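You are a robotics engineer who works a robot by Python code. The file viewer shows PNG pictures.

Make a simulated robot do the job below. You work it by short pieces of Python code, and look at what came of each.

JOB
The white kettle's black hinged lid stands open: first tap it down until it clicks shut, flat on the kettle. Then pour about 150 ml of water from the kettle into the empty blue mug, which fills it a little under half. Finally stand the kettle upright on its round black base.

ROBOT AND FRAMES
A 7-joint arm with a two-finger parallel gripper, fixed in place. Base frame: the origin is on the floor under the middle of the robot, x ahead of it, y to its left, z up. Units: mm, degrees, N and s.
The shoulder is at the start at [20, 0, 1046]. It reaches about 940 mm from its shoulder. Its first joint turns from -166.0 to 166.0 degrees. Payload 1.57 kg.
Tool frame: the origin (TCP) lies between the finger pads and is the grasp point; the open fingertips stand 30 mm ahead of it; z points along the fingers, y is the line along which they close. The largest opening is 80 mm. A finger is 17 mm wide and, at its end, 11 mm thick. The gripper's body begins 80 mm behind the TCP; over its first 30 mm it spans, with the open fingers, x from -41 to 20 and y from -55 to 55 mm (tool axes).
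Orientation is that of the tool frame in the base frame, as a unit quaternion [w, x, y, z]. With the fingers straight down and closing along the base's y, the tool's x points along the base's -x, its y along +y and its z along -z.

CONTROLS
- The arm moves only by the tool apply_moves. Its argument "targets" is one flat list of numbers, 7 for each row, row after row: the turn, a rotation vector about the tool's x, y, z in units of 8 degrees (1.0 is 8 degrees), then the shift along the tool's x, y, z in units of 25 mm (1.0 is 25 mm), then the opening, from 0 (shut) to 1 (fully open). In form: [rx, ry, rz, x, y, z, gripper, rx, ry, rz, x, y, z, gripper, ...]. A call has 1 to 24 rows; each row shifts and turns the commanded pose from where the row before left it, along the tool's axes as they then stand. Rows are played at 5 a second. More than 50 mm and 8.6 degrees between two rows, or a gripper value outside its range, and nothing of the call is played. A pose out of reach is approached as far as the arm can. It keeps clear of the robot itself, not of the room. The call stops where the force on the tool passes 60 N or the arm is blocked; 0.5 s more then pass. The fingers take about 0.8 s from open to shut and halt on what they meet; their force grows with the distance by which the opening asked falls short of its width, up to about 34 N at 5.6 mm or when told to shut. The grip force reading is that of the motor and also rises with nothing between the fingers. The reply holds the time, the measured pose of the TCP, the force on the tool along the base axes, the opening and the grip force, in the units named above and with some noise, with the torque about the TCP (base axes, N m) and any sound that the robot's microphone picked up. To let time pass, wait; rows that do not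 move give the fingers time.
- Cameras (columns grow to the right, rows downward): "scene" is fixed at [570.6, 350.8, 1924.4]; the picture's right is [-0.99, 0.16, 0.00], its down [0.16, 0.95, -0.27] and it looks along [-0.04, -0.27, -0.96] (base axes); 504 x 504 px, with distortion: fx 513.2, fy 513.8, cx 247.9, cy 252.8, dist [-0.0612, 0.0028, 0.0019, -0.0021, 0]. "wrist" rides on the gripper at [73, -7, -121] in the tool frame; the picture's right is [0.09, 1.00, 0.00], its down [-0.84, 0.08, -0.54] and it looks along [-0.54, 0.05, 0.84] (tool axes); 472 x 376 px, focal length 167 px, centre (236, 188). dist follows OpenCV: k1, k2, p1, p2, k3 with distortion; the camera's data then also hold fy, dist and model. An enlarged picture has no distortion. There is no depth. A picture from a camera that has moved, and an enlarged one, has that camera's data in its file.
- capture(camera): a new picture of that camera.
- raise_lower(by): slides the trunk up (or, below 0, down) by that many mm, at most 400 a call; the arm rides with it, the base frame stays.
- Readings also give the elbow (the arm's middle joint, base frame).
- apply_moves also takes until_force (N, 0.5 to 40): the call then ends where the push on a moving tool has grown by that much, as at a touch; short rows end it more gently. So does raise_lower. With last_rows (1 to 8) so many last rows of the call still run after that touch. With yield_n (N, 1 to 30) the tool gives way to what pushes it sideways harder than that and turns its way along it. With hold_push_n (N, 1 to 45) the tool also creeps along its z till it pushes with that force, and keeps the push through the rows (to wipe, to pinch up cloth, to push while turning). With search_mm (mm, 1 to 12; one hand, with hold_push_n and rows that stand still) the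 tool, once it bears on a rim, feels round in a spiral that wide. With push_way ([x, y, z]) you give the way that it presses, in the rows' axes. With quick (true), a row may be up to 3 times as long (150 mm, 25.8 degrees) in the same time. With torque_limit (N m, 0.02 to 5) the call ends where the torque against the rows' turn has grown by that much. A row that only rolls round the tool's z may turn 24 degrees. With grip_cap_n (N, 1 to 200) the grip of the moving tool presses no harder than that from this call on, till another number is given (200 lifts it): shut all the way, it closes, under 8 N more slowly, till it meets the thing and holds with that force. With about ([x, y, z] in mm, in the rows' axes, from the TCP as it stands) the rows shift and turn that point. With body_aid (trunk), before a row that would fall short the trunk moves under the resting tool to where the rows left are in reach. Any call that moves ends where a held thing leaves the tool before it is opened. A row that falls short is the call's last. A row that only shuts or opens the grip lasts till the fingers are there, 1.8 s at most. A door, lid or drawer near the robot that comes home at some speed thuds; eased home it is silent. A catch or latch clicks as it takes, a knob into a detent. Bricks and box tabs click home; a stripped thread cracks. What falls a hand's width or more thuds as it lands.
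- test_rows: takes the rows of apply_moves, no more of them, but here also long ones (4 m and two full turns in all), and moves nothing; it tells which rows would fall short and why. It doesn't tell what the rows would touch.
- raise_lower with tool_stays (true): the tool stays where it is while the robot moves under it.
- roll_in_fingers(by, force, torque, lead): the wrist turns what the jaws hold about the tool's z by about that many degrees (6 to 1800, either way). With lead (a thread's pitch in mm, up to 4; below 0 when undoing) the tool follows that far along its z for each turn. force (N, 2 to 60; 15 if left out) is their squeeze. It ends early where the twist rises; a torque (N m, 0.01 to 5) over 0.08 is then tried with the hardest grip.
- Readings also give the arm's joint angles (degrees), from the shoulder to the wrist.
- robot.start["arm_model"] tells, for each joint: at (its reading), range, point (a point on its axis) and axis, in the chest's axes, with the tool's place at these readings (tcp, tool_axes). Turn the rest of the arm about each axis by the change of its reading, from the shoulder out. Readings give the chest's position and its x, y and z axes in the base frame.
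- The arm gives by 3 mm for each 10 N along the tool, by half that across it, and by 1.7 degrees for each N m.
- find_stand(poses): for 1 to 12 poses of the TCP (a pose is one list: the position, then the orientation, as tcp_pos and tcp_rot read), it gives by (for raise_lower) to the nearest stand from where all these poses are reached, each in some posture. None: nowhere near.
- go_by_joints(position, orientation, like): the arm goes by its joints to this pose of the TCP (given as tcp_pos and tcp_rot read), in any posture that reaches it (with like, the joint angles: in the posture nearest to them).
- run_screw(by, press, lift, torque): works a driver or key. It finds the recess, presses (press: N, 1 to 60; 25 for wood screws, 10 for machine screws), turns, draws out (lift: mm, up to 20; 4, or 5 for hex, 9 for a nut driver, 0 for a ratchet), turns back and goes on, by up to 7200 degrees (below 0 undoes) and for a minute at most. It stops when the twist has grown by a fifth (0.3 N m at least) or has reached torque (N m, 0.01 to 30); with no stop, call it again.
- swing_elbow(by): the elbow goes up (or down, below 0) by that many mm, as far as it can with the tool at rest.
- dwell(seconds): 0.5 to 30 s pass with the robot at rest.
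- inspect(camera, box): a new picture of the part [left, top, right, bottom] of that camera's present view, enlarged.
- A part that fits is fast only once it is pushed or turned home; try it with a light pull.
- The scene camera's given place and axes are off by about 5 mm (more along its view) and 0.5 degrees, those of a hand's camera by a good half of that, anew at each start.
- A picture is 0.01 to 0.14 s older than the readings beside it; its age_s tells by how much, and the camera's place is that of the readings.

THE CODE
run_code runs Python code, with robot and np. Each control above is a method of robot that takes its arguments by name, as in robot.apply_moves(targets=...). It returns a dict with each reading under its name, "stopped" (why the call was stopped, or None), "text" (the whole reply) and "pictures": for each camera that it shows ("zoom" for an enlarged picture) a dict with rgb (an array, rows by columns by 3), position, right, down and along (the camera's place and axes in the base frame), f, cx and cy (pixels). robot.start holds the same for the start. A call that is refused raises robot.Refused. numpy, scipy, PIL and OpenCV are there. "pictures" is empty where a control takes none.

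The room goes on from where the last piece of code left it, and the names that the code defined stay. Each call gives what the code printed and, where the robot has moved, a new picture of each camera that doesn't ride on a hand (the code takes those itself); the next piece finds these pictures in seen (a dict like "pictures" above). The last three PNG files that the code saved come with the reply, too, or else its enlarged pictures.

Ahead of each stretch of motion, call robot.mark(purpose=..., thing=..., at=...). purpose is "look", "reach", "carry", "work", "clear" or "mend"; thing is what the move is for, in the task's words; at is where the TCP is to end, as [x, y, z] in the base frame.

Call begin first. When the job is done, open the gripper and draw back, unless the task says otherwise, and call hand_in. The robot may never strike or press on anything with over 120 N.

Request:
begin()

```text
The code runs in /workdir/runs/start0.
clock: 0.0
tcp_pos: [279.3, 302.3, 1261.6]
tcp_rot: [0.0, 0.0, 1.0, 0.0]
contact_force: [0.4, 0.5, -1.1]
moment: [-0.03, -0.02, 0.01]
grip_width: 80.0
gripper_force: 0.1
joint angles: [-45.6, 3.3, 4.2, 78.8, -0.2, 97.9, 49.7]
elbow: [59.5, 40.9, 1403.3]
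trunk travel left (down, up): [-61.0, 54.0]
chest position: [-0.0, -0.2, 1046.1]
chest axes: [[1.0, -0.0004, 0.0], [0.0004, 1.0, 0.0], [0.0, 0.0, 1.0]]
at 0 s; pictures: scene
```

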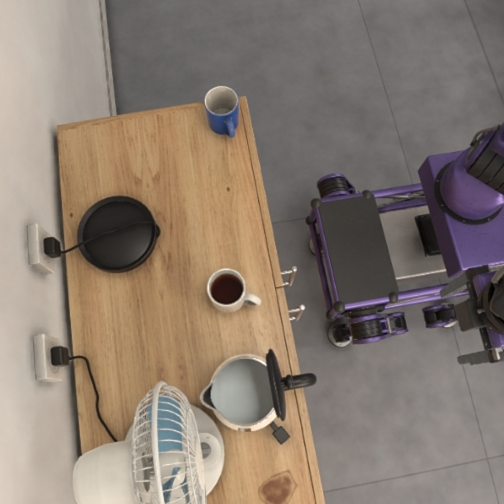

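```python
import numpy as np, cv2
from PIL import Image
s=robot.start
for k,v in s.items():
    if k not in('pictures',): print(k,v)
p=s['pictures']['scene']; print({k:v for k,v in p.items() if k!='rgb'})
def save(p,name,sc=1):
    im=Image.fromarray(p['rgb'])
    if sc!=1: im=im.resize((int(im.width*sc),int(im.height*sc)),Image.LANCZOS)
    im.save(name)
z1=robot.inspect(camera='scene',box=[180,320,330,470])['pictures']['zoom']; save(z1,'z1.png')
print({k:v for k,v in z1.items() if k!='rgb'}, z1['rgb'].shape)
w0=robot.capture(camera='wrist')['pictures']['wrist']; save(w0,'w0.png',2)
print({k:v for k,v in w0.items() if k!='rgb'})
save(p,'s0.png',2)
```

```text
stopped None
text clock: 0.0
tcp_pos: [279.3, 302.3, 1261.6]
tcp_rot: [0.0, 0.0, 1.0, 0.0]
contact_force: [0.4, 0.5, -1.1]
moment: [-0.03, -0.02, 0.01]
grip_width: 80.0
gripper_force: 0.1
joint angles: [-45.6, 3.3, 4.2, 78.8, -0.2, 97.9, 49.7]
elbow: [59.5, 40.9, 1403.3]
trunk travel left (down, up): [-61.0, 54.0]
chest position: [-0.0, -0.2, 1046.1]
chest axes: [[1.0, -0.0004, 0.0], [0.0004, 1.0, 0.0], [0.0, 0.0, 1.0]]
clock 0.0
tcp_pos [279.3, 302.3, 1261.6]
tcp_rot [0.0, 0.0, 1.0, 0.0]
contact_force [0.4, 0.5, -1.1]
moment [-0.03, -0.02, 0.01]
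grip_width 80.0
gripper_force 0.1
joint angles [-45.6, 3.3, 4.2, 78.8, -0.2, 97.9, 49.7]
elbow [59.5, 40.9, 1403.3]
trunk travel left (down, up) [-61.0, 54.0]
chest position [-0.0, -0.2, 1046.1]
chest axes [[1.0, -0.0004, 0.0], [0.0004, 1.0, 0.0], [0.0, 0.0, 1.0]]
arm_model {'at': [-45.56, 3.29, 4.2, 78.84, -0.25, 97.88, 49.74], 'range': [[-164.0, 164.0], [-84.0, 118.0], [-147.0, 147.0], [2.0, 147.0], [-164.0, 164.0], [-115.0, 115.0], [-172.0, 172.0]], 'point': [[20.0, 0.0, -150.0], [20.0, 0.0, 0.0], [24.3, 4.4, 107.8], [57.7, 42.2, 357.3], [126.4, 123.0, 408.3], [278.8, 302.8, 441.0], [278.8, 302.8, 371.0]], 'axis': [[0.0, 0.0, -1.0], [-0.7139, 0.7002, 0.0], [0.0402, 0.041, 0.9983], [-0.7632, 0.6461, 0.0042], [0.6404, 0.7557, 0.137], [-0.7629, 0.6465, 0.0], [0.0, -0.0001, -1.0]], 'slides': [False, False, False, False, False, False, False], 'tcp': [278.8, 302.8, 216.0], 'tool_axes': [[-1.0, 0.0004, 0.0], [0.0004, 1.0, -0.0001], [0.0, -0.0001, -1.0]]}
{'position': array([ 570.6,  350.8, 1924.4]), 'right': array([-0.9866,  0.1632,  0.    ]), 'down': array([ 0.1572,  0.9499, -0.2702]), 'along': array([-0.0441, -0.2665, -0.9628]), 'f': 513.2, 'cx': 247.9, 'cy': 252.8, 'fy': 513.8, 'dist': array([-0.0612,  0.0028,  0.0019, -0.0021,  0.    ]), 'model': 'radial', 'age_s': 0.105}
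{'position': array([ 570.6,  350.8, 1924.4]), 'right': array([-0.9866,  0.1632,  0.    ]), 'down': array([ 0.1572,  0.9499, -0.2702]), 'along': array([-0.0441, -0.2665, -0.9628]), 'f': 1699.6, 'cx': 227.0, 'cy': -222.5, 'age_s': 0.105} (504, 504, 3)
{'position': array([ 206.5,  295.7, 1382.4]), 'right': array([-9.090e-02,  9.958e-01,  4.000e-04]), 'down': array([0.8363, 0.0761, 0.543 ]), 'along': array([ 0.5406,  0.0496, -0.8398]), 'f': 167.2, 'cx': 236.0, 'cy': 188.0, 'age_s': 0.051}
at 0 s; pictures: z1.png, w0.png, s0.png
```

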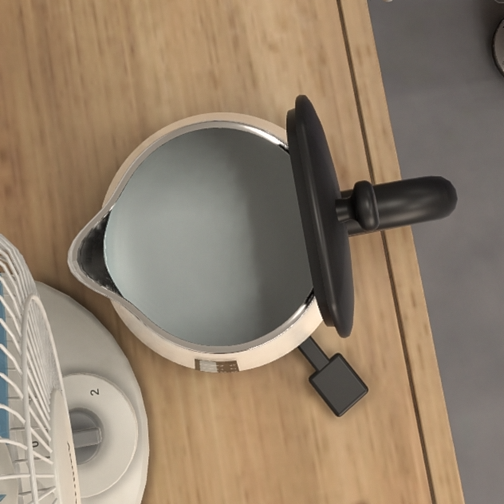

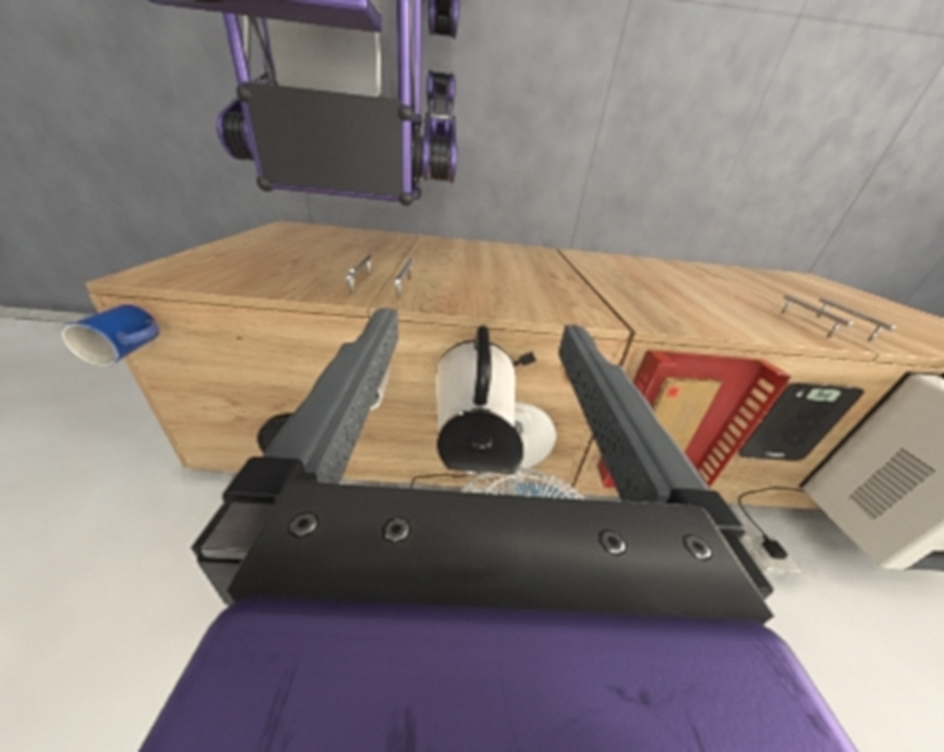

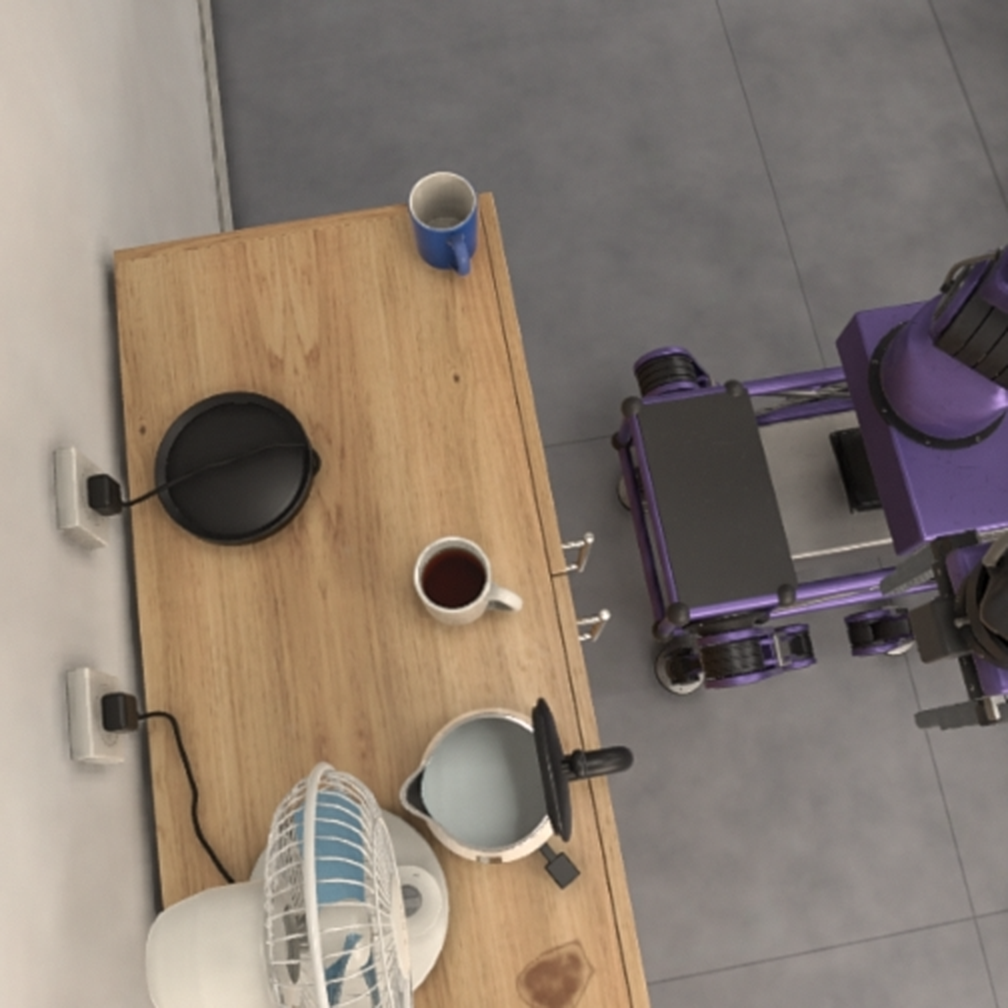

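```python
z2=robot.inspect(camera='scene',box=[20,170,175,300])['pictures']['zoom']; save(z2,'z2.png',2)
z3=robot.inspect(camera='scene',box=[180,70,264,154])['pictures']['zoom']; save(z3,'z3.png',2)
wz1=robot.inspect(camera='wrist',box=[195,150,295,250])['pictures']['zoom']; save(wz1,'wz1.png',2)
for z in (z2,z3,wz1): print({k:v for k,v in z.items() if k!='rgb'}, z['rgb'].shape)
```

```text
{'position': array([ 570.6,  350.8, 1924.4]), 'right': array([-0.9866,  0.1632,  0.    ]), 'down': array([ 0.1572,  0.9499, -0.2702]), 'along': array([-0.0441, -0.2665, -0.9628]), 'f': 1641.0, 'cx': 737.1, 'cy': 310.4, 'age_s': 0.105} (504, 504, 3)
{'position': array([ 570.6,  350.8, 1924.4]), 'right': array([-0.9866,  0.1632,  0.    ]), 'down': array([ 0.1572,  0.9499, -0.2702]), 'along': array([-0.0441, -0.2665, -0.9628]), 'f': 3026.5, 'cx': 405.4, 'cy': 1087.9, 'age_s': 0.105} (504, 504, 3)
{'position': array([ 206.5,  295.7, 1382.4]), 'right': array([-9.090e-02,  9.958e-01,  4.000e-04]), 'down': array([0.8363, 0.0761, 0.543 ]), 'along': array([ 0.5406,  0.0496, -0.8398]), 'f': 628.6, 'cx': 202.2, 'cy': 142.9, 'age_s': 0.051} (376, 472, 3)
at 0 s; pictures: z2.png, z3.png, wz1.png
```

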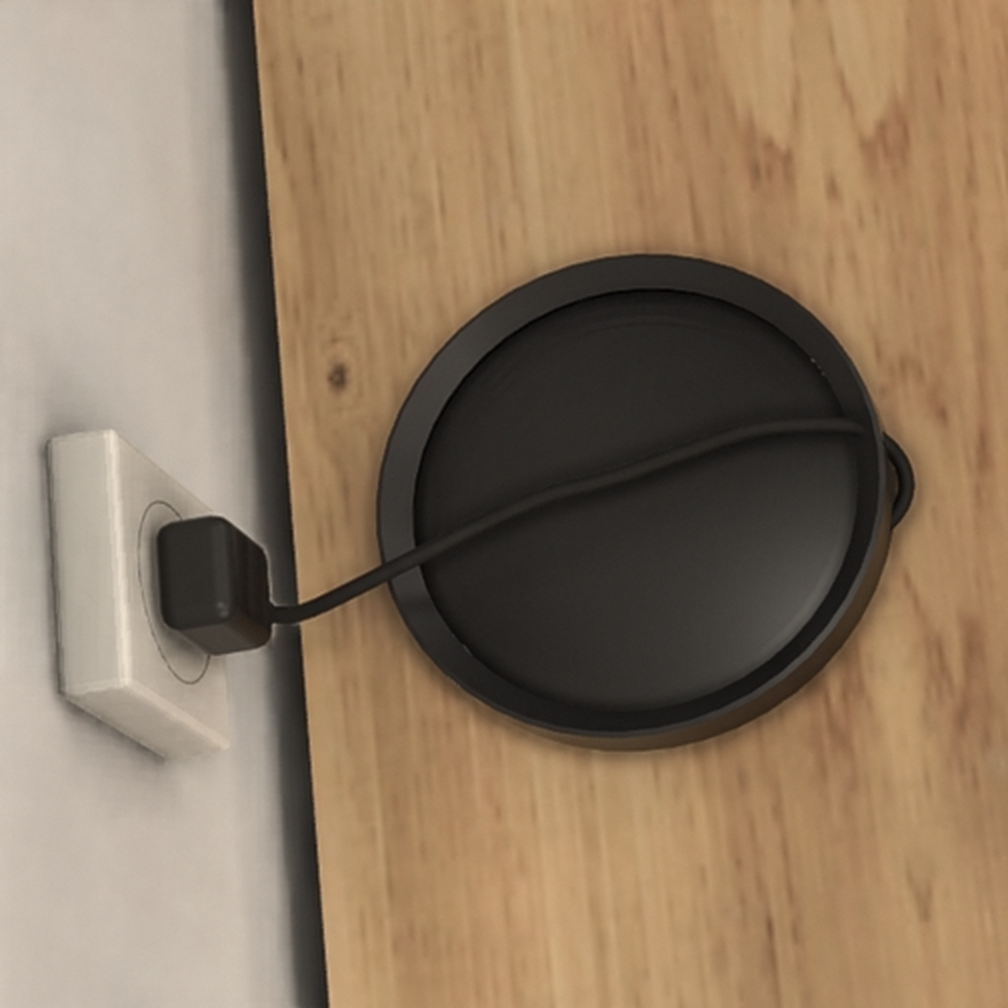

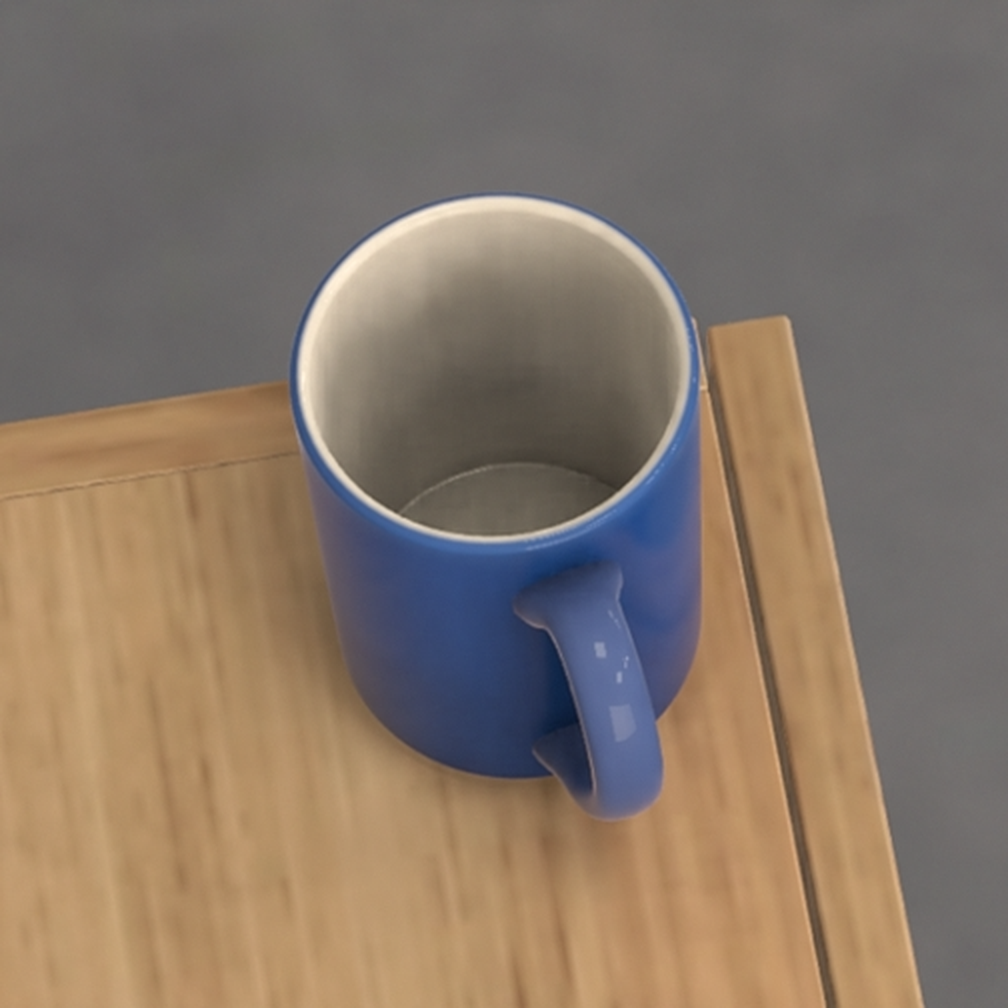

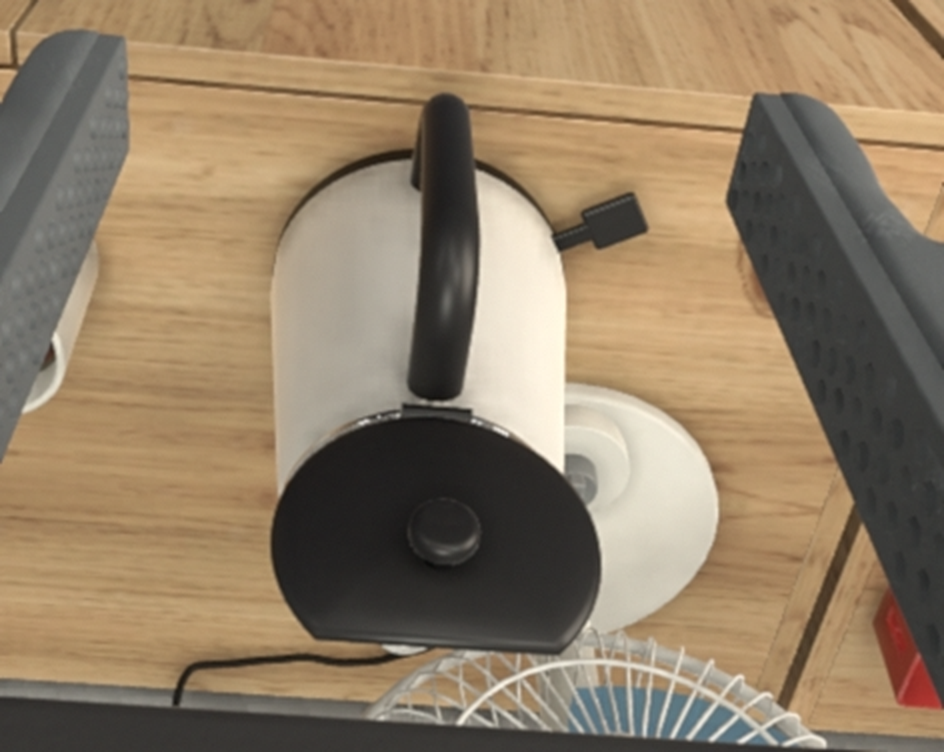

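```python
from scipy.spatial.transform import Rotation as Ro, Slerp
from scipy.optimize import least_squares
def ray(p,u,v,sc=1):
    if sc!=1: u=(u+0.5)/sc-0.5; v=(v+0.5)/sc-0.5
    if 'dist' in p:
        K=np.array([[p['f'],0,p['cx']],[0,p['fy'],p['cy']],[0,0,1]])
        x,y=cv2.undistortPoints(np.array([[[u,v]]],float),K,p['dist'])[0,0]
    else:
        x=(u-p['cx'])/p['f']; y=(v-p['cy'])/p['f']
    d=x*p['right']+y*p['down']+p['along']
    return np.array(p['position'],float),d/np.linalg.norm(d)
def proj(p,X,sc=1):
    X=np.atleast_2d(np.array(X,float))-p['position']
    c=np.stack([X@p['right'],X@p['down'],X@p['along']],1)
    if 'dist' in p:
        K=np.array([[p['f'],0,p['cx']],[0,p['fy'],p['cy']],[0,0,1]])
        uv=cv2.projectPoints(c,np.zeros(3),np.zeros(3),K,p['dist'])[0][:,0]
    else:
        uv=c[:,:2]/c[:,2:]*p['f']+[p['cx'],p['cy']]
    return (uv+0.5)*sc-0.5
def tri(*rays):
    A=np.zeros((3,3));b=np.zeros(3)
    for o,d in rays:
        M=np.eye(3)-np.outer(d,d);A+=M;b+=M@o
    X=np.linalg.solve(A,b)
    return X.round(1),[round(float(np.linalg.norm(np.cross(X-o,d))),1) for o,d in rays]
def onz(r,z):
    o,d=r; return (o+d*(z-o[2])/d[2]).round(1)
s0=p
print('switch pad',tri(ray(z1,339,384),ray(wz1,616,221,2)))
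print('counter corner',tri(ray(z3,789,317,2),ray(w0,88,285,2)))
print('lid corner +y',tri(ray(z1,325,300),ray(wz1,562,651,2)))
print('lid corner -y',tri(ray(z1,291,112),ray(wz1,315,638,2)))
print('knob',tri(ray(z1,376,204),ray(wz1,444,531,2)))
wz2=robot.inspect(camera='wrist',box=[20,120,110,200])['pictures']['zoom']; save(wz2,'wz2.png',2)
z4=robot.inspect(camera='scene',box=[240,340,324,424])['pictures']['zoom']; save(z4,'z4.png',2)
z5=robot.inspect(camera='scene',box=[195,345,290,440])['pictures']['zoom']; save(z5,'z5.png',2)
```

```text
switch pad (array([516.1, 435. , 823.8]), [2.4, 2.4])
counter corner (array([ 455.6, -369.7,  791.7]), [1.1, 1.1])
lid corner +y (array([ 529. ,  378. , 1097.3]), [0.4, 0.4])
lid corner -y (array([ 529.6,  293.3, 1098.1]), [2.2, 2.2])
knob (array([ 496.1,  337.3, 1078.6]), [2.2, 2.2])
at 0 s; pictures: wz2.png, z4.png, z5.png
```

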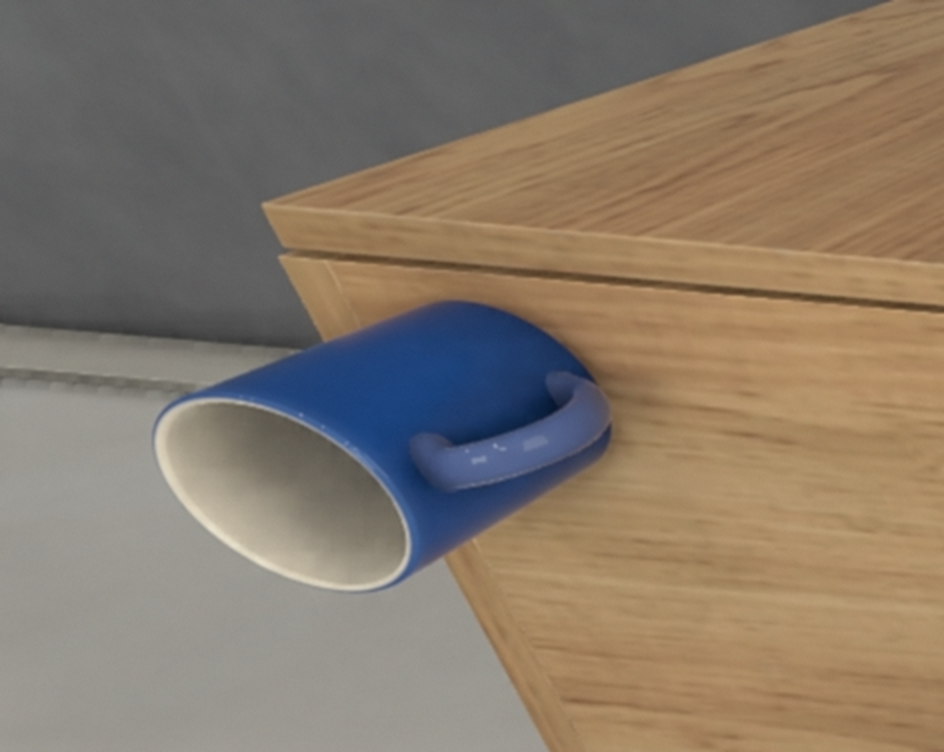

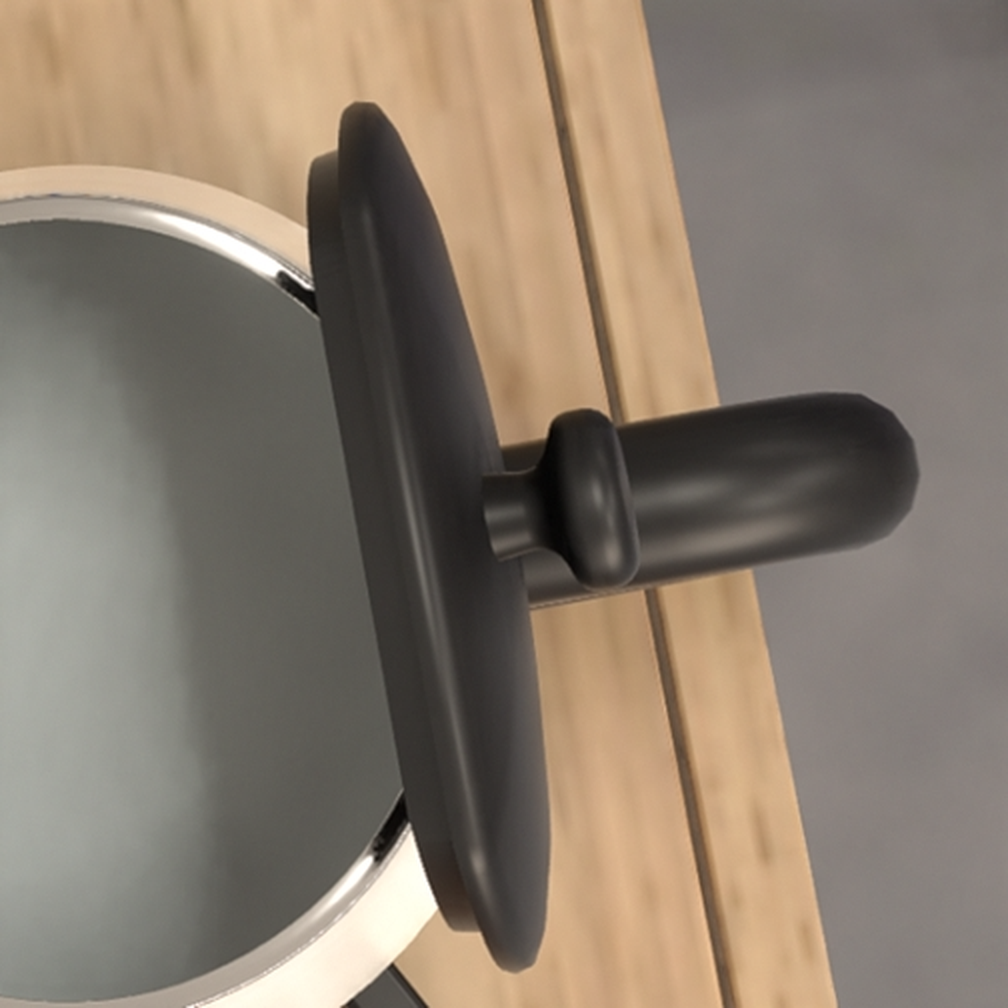

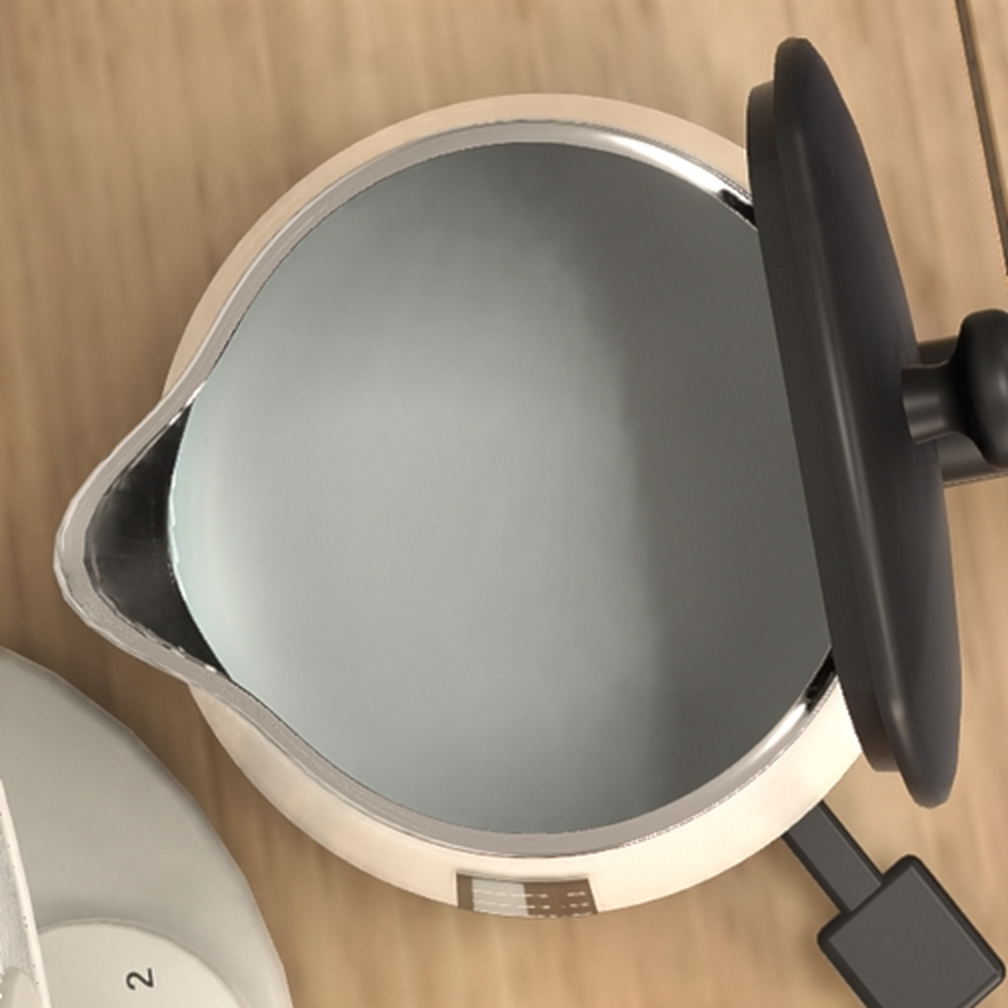

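```python
def fitcircle(obs,x0,fixz=None,fixr=None):
    # obs: list of rays ; horizontal circle
    def res(q):
        z=q[2] if fixz is None else fixz
        r=q[3] if fixr is None else fixr
        out=[]
        for o,d in obs:
            P=o+d*(z-o[2])/d[2]; out.append(np.hypot(P[0]-q[0],P[1]-q[1])-r)
        return out
    r=least_squares(res,x0); q=r.x.copy()
    if fixz is not None:q[2]=fixz
    if fixr is not None:q[3]=fixr
    return q.round(1),np.round(np.std(r.fun),2)
mr_s=[ray(z3,u,v,2) for u,v in [(500,193),(291,380),(699,365),(400,214),(600,216),(325,280),(670,280),(490,552),(350,505),(640,495)]]
mr_w=[ray(wz2,u,v,2) for u,v in [(153,436),(170,405),(220,394),(300,413),(380,470),(416,545),(400,582),(360,591),(270,572),(190,507)]]
print('mug rim',fitcircle(mr_s+mr_w,[530,-300,890,40]))
mb_s=[ray(z3,u,v,2) for u,v in [(352,680),(390,735),(450,768),(520,778),(680,695),(699,650)]]
mb_w=[ray(wz2,u,v,2) for u,v in [(450,301),(500,311),(550,337),(590,377),(608,447)]]
print('mug bottom',fitcircle(mb_s+mb_w,[530,-300,790,40]))
print('corner',tri(ray(z3,789,317,2),ray(wz2,262,205,2)),tri(ray(z3,709,328,2),ray(wz2,283,247,2)))
kb=[ray(wz1,u,v,2) for u,v in [(280,235),(305,196),(350,164),(400,150),(490,165),(530,197),(550,228)]]
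for z in (785,792,800): print('kettle bottom',fitcircle(kb,[580,340,z,70],fixz=z))
kr=[ray(z5,u,v,2) for u,v in [(540,119),(400,146),(280,235),(680,147),(740,185),(540,857),(400,828),(300,760),(700,818),(800,738)]]
ko=[ray(z5,u,v,2) for u,v in [(540,93),(400,127),(280,203),(200,310),(700,117),(540,919),(400,885),(280,810),(700,893),(800,833)]]
for z in (980,1000,1020): print('kettle rim',fitcircle(kr,[580,340,z,70],fixz=z),'spout',onz(ray(z5,55,565,2),z),'handle',onz(ray(z4,919,470,2),z-30))
for z in (800,820,850): print('kettle outer',fitcircle(ko,[580,340,z,70],fixz=z))
br=[ray(z2,u,v,2) for u,v in [(640,254),(378,520),(500,296),(420,380),(780,295),(860,380),(886,480),(620,733),(750,700),(850,600),(450,680)]]
bi=[ray(z2,u,v,2) for u,v in [(640,290),(414,510),(500,340),(770,325),(450,395),(440,620)]]
for z in (805,815,825): print('base rim',fitcircle(br,[800,0,z,70],fixz=z),'inner',fitcircle(bi,[800,0,z,70],fixz=z))
def onx(r,x):
    o,d=r; return (o+d*(x-o[0])/d[0]).round(1)
for x in (510,515,520): print('hinge',onx(ray(wz1,437,410,2),x))
```

```text
mug rim (array([ 522.4, -306.2,  890.1,   39.3]), np.float64(2.27))
mug bottom (array([ 523. , -306.8,  802.8,   40.9]), np.float64(1.73))
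corner (array([ 454.6, -371. ,  791.9]), [2.6, 2.6]) (array([ 471.6, -372. ,  791.2]), [3.0, 3.0])
kettle bottom (array([584. , 336.9, 785. ,  79.8]), np.float64(0.3))
kettle bottom (array([579.6, 336.4, 792. ,  78.9]), np.float64(0.29))
kettle bottom (array([574.5, 335.9, 800. ,  77.8]), np.float64(0.29))
kettle rim (array([572.4, 340.1, 980. ,  60.4]), np.float64(0.18)) spout [655.2 340.3 980. ] handle [439.3 341.6 950. ]
kettle rim (array([ 572.3,  340.4, 1000. ,   59.1]), np.float64(0.18)) spout [ 653.4  340.5 1000. ] handle [442.  341.8 970. ]
kettle rim (array([ 572.3,  340.6, 1020. ,   57.8]), np.float64(0.18)) spout [ 651.6  340.8 1020. ] handle [444.7 342.  990. ]
kettle outer (array([570.1, 341.8, 800. ,  80.6]), np.float64(0.38))
kettle outer (array([570.1, 341.9, 820. ,  79.2]), np.float64(0.37))
kettle outer (array([570.1, 342.2, 850. ,  77. ]), np.float64(0.36))
base rim (array([809.7, -56.4, 805. ,  90.5]), np.float64(0.72)) inner (array([808.5, -53.5, 805. ,  79.6]), np.float64(0.45))
base rim (array([807.5, -52.8, 815. ,  89.7]), np.float64(0.71)) inner (array([806.3, -49.9, 815. ,  78.9]), np.float64(0.44))
base rim (array([805.4, -49.1, 825. ,  88.9]), np.float64(0.71)) inner (array([804.2, -46.3, 825. ,  78.2]), np.float64(0.44))
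hinge [510.  336.1 997.8]
hinge [515.  336.7 991.5]
hinge [520.  337.4 985.1]
at 0 s; pictures: none, as the robot has not moved
```

```python
z6=robot.inspect(camera='scene',box=[404,262,504,372])['pictures']['zoom']; save(z6,'z6.png',2)
wz3=robot.inspect(camera='wrist',box=[203,155,282,218])['pictures']['zoom']; save(wz3,'wz3.png',2)
z7=robot.inspect(camera='scene',box=[90,354,240,504])['pictures']['zoom']; save(z7,'z7.png',2)
wz4=robot.inspect(camera='wrist',box=[210,195,300,265])['pictures']['zoom']
for z in (z6,wz3,z7): print({k:v for k,v in z.items() if k in('f','cx','cy')}, z['rgb'].shape)
```

```text
{'f': 2305.9, 'cx': -689.4, 'cy': -40.9} (504, 504, 3)
{'f': 997.8, 'cx': 197.2, 'cy': 197.0} (376, 472, 3)
{'f': 1681.8, 'cx': 527.3, 'cy': -331.8} (504, 504, 3)
at 0 s; pictures: z6.png, wz3.png, z7.png
```

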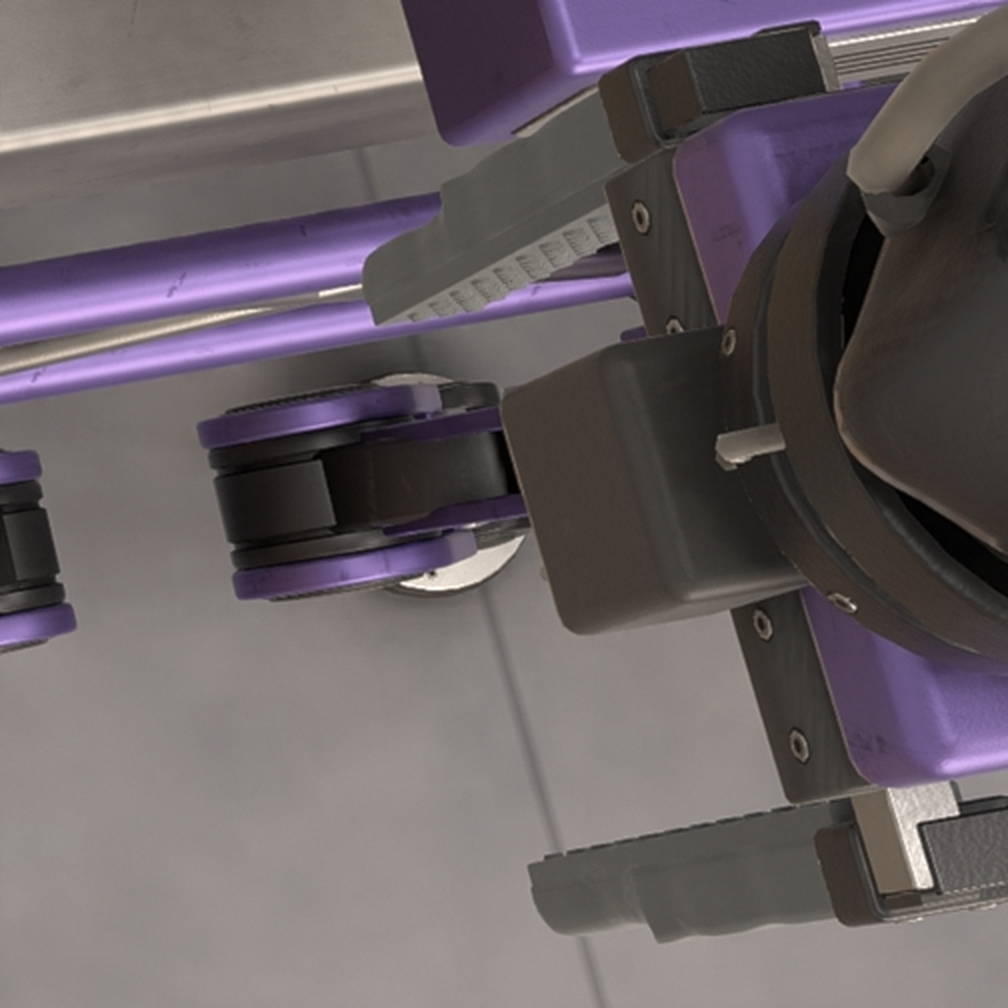

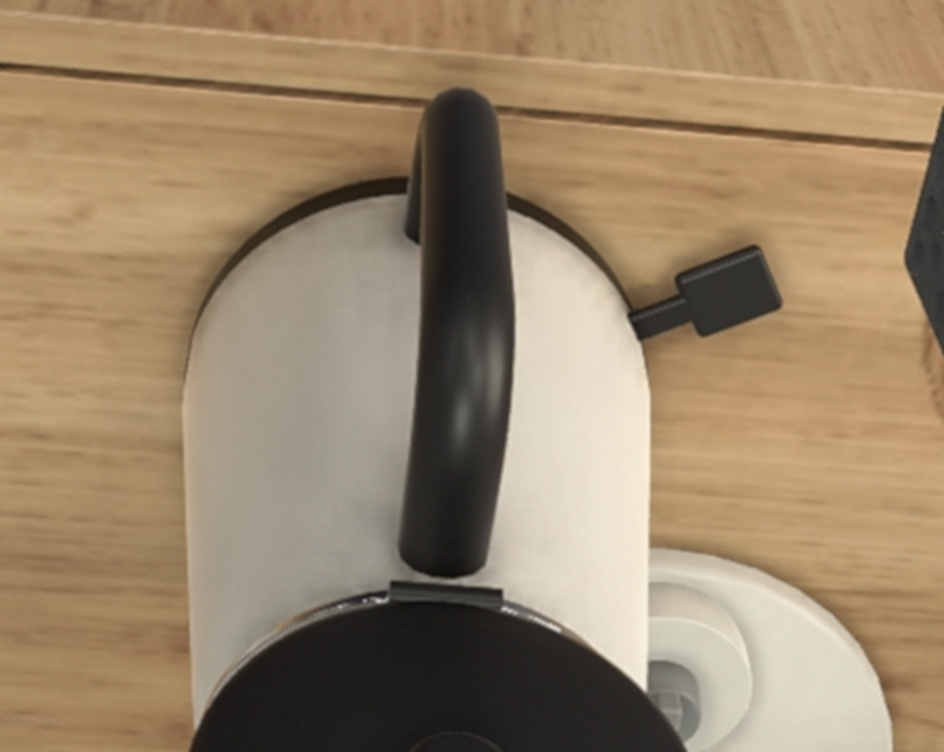

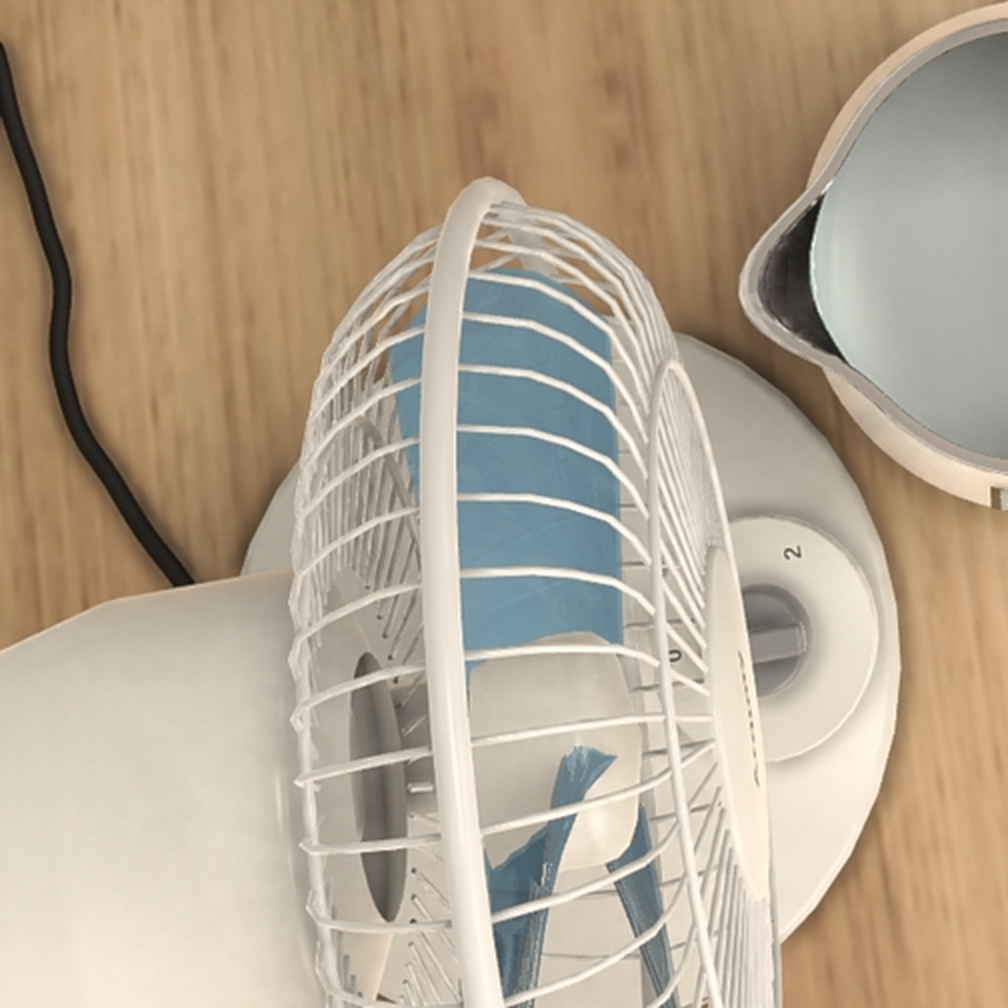

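```python
def q2R(q): return Ro.from_quat([q[1],q[2],q[3],q[0]])
def R2q(R):
    x,y,z,w=R.as_quat(); return [float(w),float(x),float(y),float(z)]
Rdown=q2R([0,0,1,0])
def ori(yaw,pitch):
    # pitch: degrees that the fingers point below level; yaw about base z
    return Ro.from_euler('z',yaw,degrees=True)*Ro.from_euler('y',-(90-pitch),degrees=True)*Rdown
print(ori(0,0).as_matrix().round(2))
P0=np.array(s['tcp_pos']);
for y in(-40,40):
    print(proj(z6,P0+Rdown.apply([-8.5,y,30]),2),proj(z6,P0+Rdown.apply([-6,y,30]),2))
    print(' wrist',proj(wz1,P0+Rdown.apply([-8.5,y,30]),2),proj(wz1,P0+Rdown.apply([8.5,y,30]),2))
for uv in [(124,38),(129,148),(757,94),(727,204)]:
    print(Rdown.inv().apply(onz(ray(wz1,*uv,2),P0[2]-30)-P0))
for uv in [(377,323),(528,864)]:
    print('scene',Rdown.inv().apply(onz(ray(z6,*uv,2),P0[2]-30)-P0))
am=s['arm_model']
def fk(q,chest=np.array([0,-0.2,1046.1]),allp=False):
    R=Ro.identity();t=np.zeros(3);pts=[]
    for i in range(7):
        a=np.array(am['axis'][i]);pt=np.array(am['point'][i])
        pts.append(R.apply(pt)+t+chest)
        Ri=Ro.from_rotvec(a/np.linalg.norm(a)*np.radians(q[i]-am['at'][i]))
        t=t+R.apply(pt-Ri.apply(pt));R=R*Ri
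    P=R.apply(am['tcp'])+t+chest; RR=R*Ro.from_matrix(np.array(am['tool_axes']).T)
    return (P,RR,pts) if allp else (P,RR)
lo,hi=np.array(am['range']).T
def ik(P,R,q0,chest=np.array([0,-0.2,1046.1])):
    q0=np.clip(np.array(q0,float),lo+.1,hi-.1)
    def res(q):
        p,r=fk(q,chest); return np.r_[p-P,(r*R.inv()).as_rotvec()*300,(q-q0)*0.02]
    r=least_squares(res,q0,bounds=(lo,hi)); return r.x.round(1),np.linalg.norm(r.fun[:6]).round(1)
q=s['joint angles']
for name,P,R in [('pretap',[470,338,1100],ori(0,50)),('press',[580,338,1025],ori(0,55)),('pregrasp',[390,338,950],ori(0,25)),('grasp25',[455,338,925],ori(0,25)),('grasp10',[455,338,925],ori(0,10)),('grasp45',[455,338,945],ori(0,45)),('lift',[440,330,1075],ori(0,25)),('prepour',[330,-250,1050],ori(-20,25)),('pour',[370,-250,1060],ori(-20,90)),('base',[690,-45,930],ori(-4,25))]:
    q,e=ik(np.array(P,float),R,q); print(name,q,e,robot.find_stand(poses=[list(map(float,P))+R2q(R)])['text'])
```

```text
[[-0.  0.  1.]
 [ 0.  1.  0.]
 [-1.  0. -0.]]
[[357.09775152 303.55367777]] [[373.00184634 300.9159059 ]]
 wrist [[101.93981347 163.99319987]] [[96.67198389 45.06823   ]]
[[499.68412978 829.63702354]] [[516.06243943 826.83171654]]
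 wrist [[688.13642283 211.06641926]] [[715.90287311  97.66637576]]
[  9.8 -36.5  30. ]
[ -5.7 -36.3  30. ]
[ 9.5 45.2 30. ]
[-6.9 45.  30. ]
scene [ -6.3 -36.6  30. ]
scene [-5.7 45.5 30. ]
pretap [-50.5  14.1  -3.1 100.7 -41.8  44.1  73. ] 0.0 by: 0.0
press [-37.7  31.5   0.7  85.2 -34.3  39.7  60.3] 0.0 by: 0.0
pregrasp [ -55.4   27.9    9.5  127.9 -104.3   60.5  152.3] 0.0 by: 0.0
grasp25 [ -50.4   34.3    6.   121.4 -112.    56.2  153.4] 0.0 by: 0.0
grasp10 [ -55.2   41.9    2.9  121.8 -119.4   73.2  164.7] 0.0 by: 0.0
grasp45 [-37.8  26.6  15.5 115.4 -84.9  39.6 120.5] 0.0 by: 0.0
lift [-42.2  13.9  16.3 120.8 -94.9  53.  127.4] 0.0 by: 0.0
prepour [ 23.9  -8.5 -31.8 147.  -66.9 -33.2  40.2] 28.0 by: None
pour [ 26.4   9.8 -10.2 104.5   1.9  65.9 -17.2] 0.0 by: 0.0
base [  9.6  39.    7.2 109.6   3.5 -33.5  -7. ] 0.0 by: 0.0
at 0 s; pictures: scene
```

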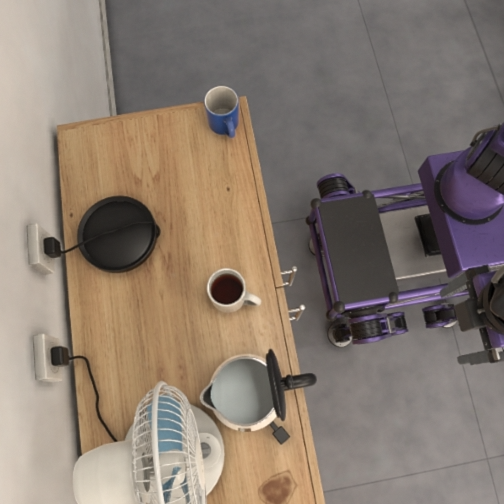

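```python
from scipy.interpolate import CubicSpline, PchipInterpolator
cmd={'P':np.array([279.0,302.5,1261.8]),'R':Rdown,'g':1.0}
def rows_for(poses,start=None):
    c=start or cmd; P,R=c['P'],c['R']; out=[]
    for Pn,Rn,g in poses:
        rv=np.degrees((R.inv()*Rn).as_rotvec())/8; sh=R.inv().apply(np.array(Pn)-P)/25
        out+=[*map(float,rv),*map(float,sh),float(np.clip(g,0,1))]; P,R=np.array(Pn,float),Rn
    return out
last=None
def show(r):
    R=q2R(r['tcp_rot']); z=R.apply([0,0,1]); y=R.apply([0,1,0]); yaw=np.degrees(np.arctan2(-y[0],y[1]))
    f=np.array([np.cos(np.radians(yaw)),np.sin(np.radians(yaw)),0])
    print('t',r['clock'],'P',r['tcp_pos'],'yaw %.1f pitch %.1f roll %.1f'%(yaw,np.degrees(np.arctan2(-z[2],z@f)),np.degrees(np.arcsin(y[2]))),'F',r['contact_force'],'M',r['moment'],'w',r['grip_width'],r['gripper_force'],'q',r['joint angles'],'stop',r['stopped'])
def play(poses,verbose=False,**kw):
    global last
    r=robot.apply_moves(targets=rows_for(poses),**kw); last=r
    if r['stopped']: cmd.update(P=np.array(r['tcp_pos']),R=q2R(r['tcp_rot']))
    else: cmd.update(P=np.array(poses[-1][0],float),R=poses[-1][1],g=poses[-1][2])
    if verbose or r['stopped']: print(r['text'])
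    show(r); return r
def ease(n,a=0.3):
    t=np.linspace(0,1,400); v=np.minimum(1,np.minimum(t,1-t)/a); v=np.sin(v*np.pi/2); c=np.cumsum(v); c=(c-c[0])/(c[-1]-c[0])
    return np.interp(np.arange(1,n+1)/n,t,c)
def spline(way,n,a=0.3,wrot=4.0,pchip=True):
    # way rows: x,y,z,yaw,pitch,grip
    W=np.array(way,float); d=np.sqrt((np.diff(W[:,:3],axis=0)**2).sum(1)+((np.diff(W[:,3:5],axis=0)*wrot)**2).sum(1)); u=np.r_[0,np.cumsum(d)]/d.sum()
    f=PchipInterpolator(u,W) if pchip else CubicSpline(u,W,bc_type='natural')
    return f(ease(n,a))
def toposes(A): return [(a[:3],ori(a[3],a[4]),a[5]) for a in A]
A=spline([[*cmd['P'],0,90,1.0],[455,334,1108,0,45,0.58]],9)
print(robot.test_rows(targets=rows_for(toposes(A)))['text'])
robot.mark(purpose='reach',thing="the kettle's black hinged lid",at=[455,334,1108])
r=play(toposes(A),verbose=True)
print(r['pictures'].keys())
w1=robot.capture(camera='wrist')['pictures']['wrist']; save(w1,'w1.png',2)
```

```text
every row is in reach
clock: 2.5
tcp_pos: [454.8, 334.5, 1108.3]
tcp_rot: [0.383, 0.001, 0.924, 0.0]
contact_force: [-0.3, 0.2, -0.2]
moment: [0.0, -0.02, -0.05]
grip_width: 48.1
gripper_force: 0.1
joint angles: [-39.3, 11.3, 12.9, 105.6, -54.8, 46.0, 85.1]
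elbow: [95.8, 72.3, 1393.3]
joints allow a turn about the tool's z of: [90.0, -260.0]
trunk travel left (down, up): [-61.0, 54.0]
chest position: [-0.1, -0.1, 1045.8]
chest axes: [[1.0, 0.0, 0.0001], [0.0, 1.0, -0.0001], [-0.0001, 0.0001, 1.0]]
t 2.5 P [454.8, 334.5, 1108.3] yaw -0.1 pitch 45.0 roll 0.0 F [-0.3, 0.2, -0.2] M [0.0, -0.02, -0.05] w 48.1 0.1 q [-39.3, 11.3, 12.9, 105.6, -54.8, 46.0, 85.1] stop None
dict_keys([])
at 3 s; pictures: scene, w1.png
```

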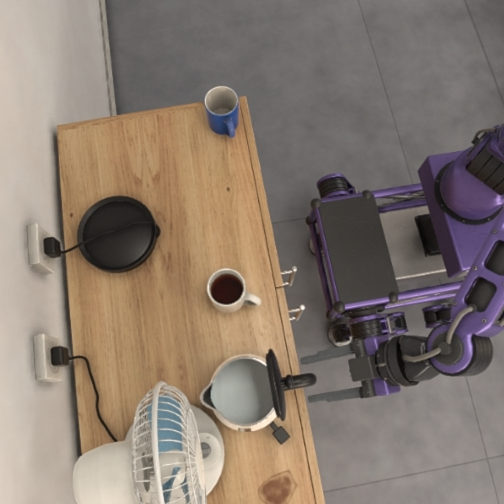

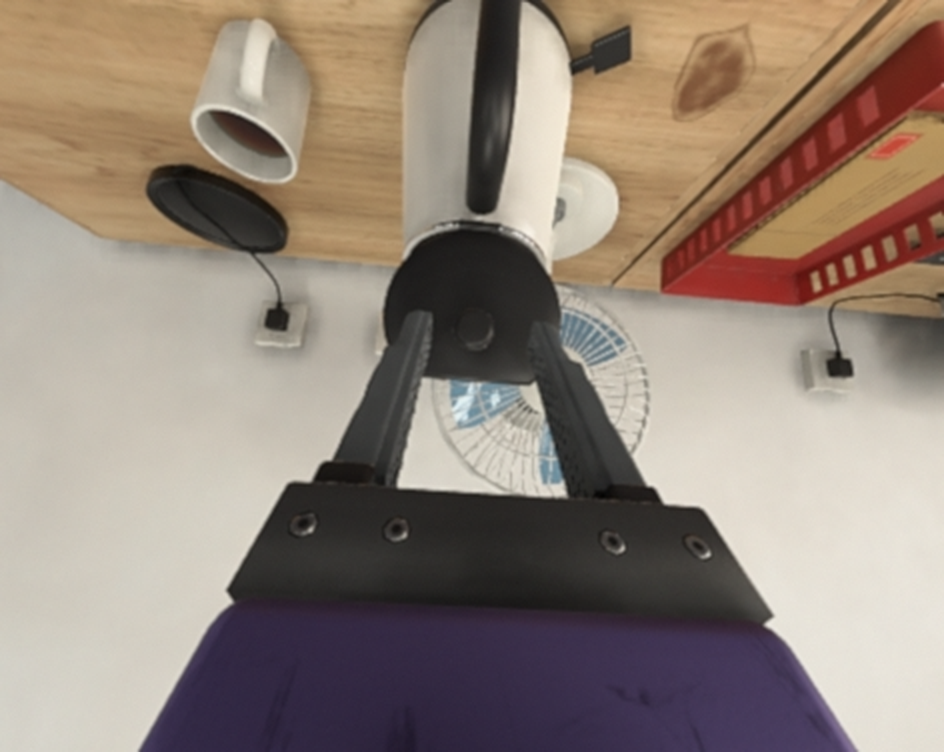

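```python
wa=robot.inspect(camera='wrist',box=[180,95,305,195])['pictures']['zoom']; save(wa,'wa.png',2)
wb=robot.inspect(camera='wrist',box=[40,70,178,180])['pictures']['zoom']; save(wb,'wb.png',2)
wc=robot.inspect(camera='wrist',box=[185,0,335,120])['pictures']['zoom']
za=robot.inspect(camera='scene',box=[260,325,380,445])['pictures']['zoom']; save(za,'za.png',2)
```

```text
at 3 s; pictures: wa.png, wb.png, za.png
```

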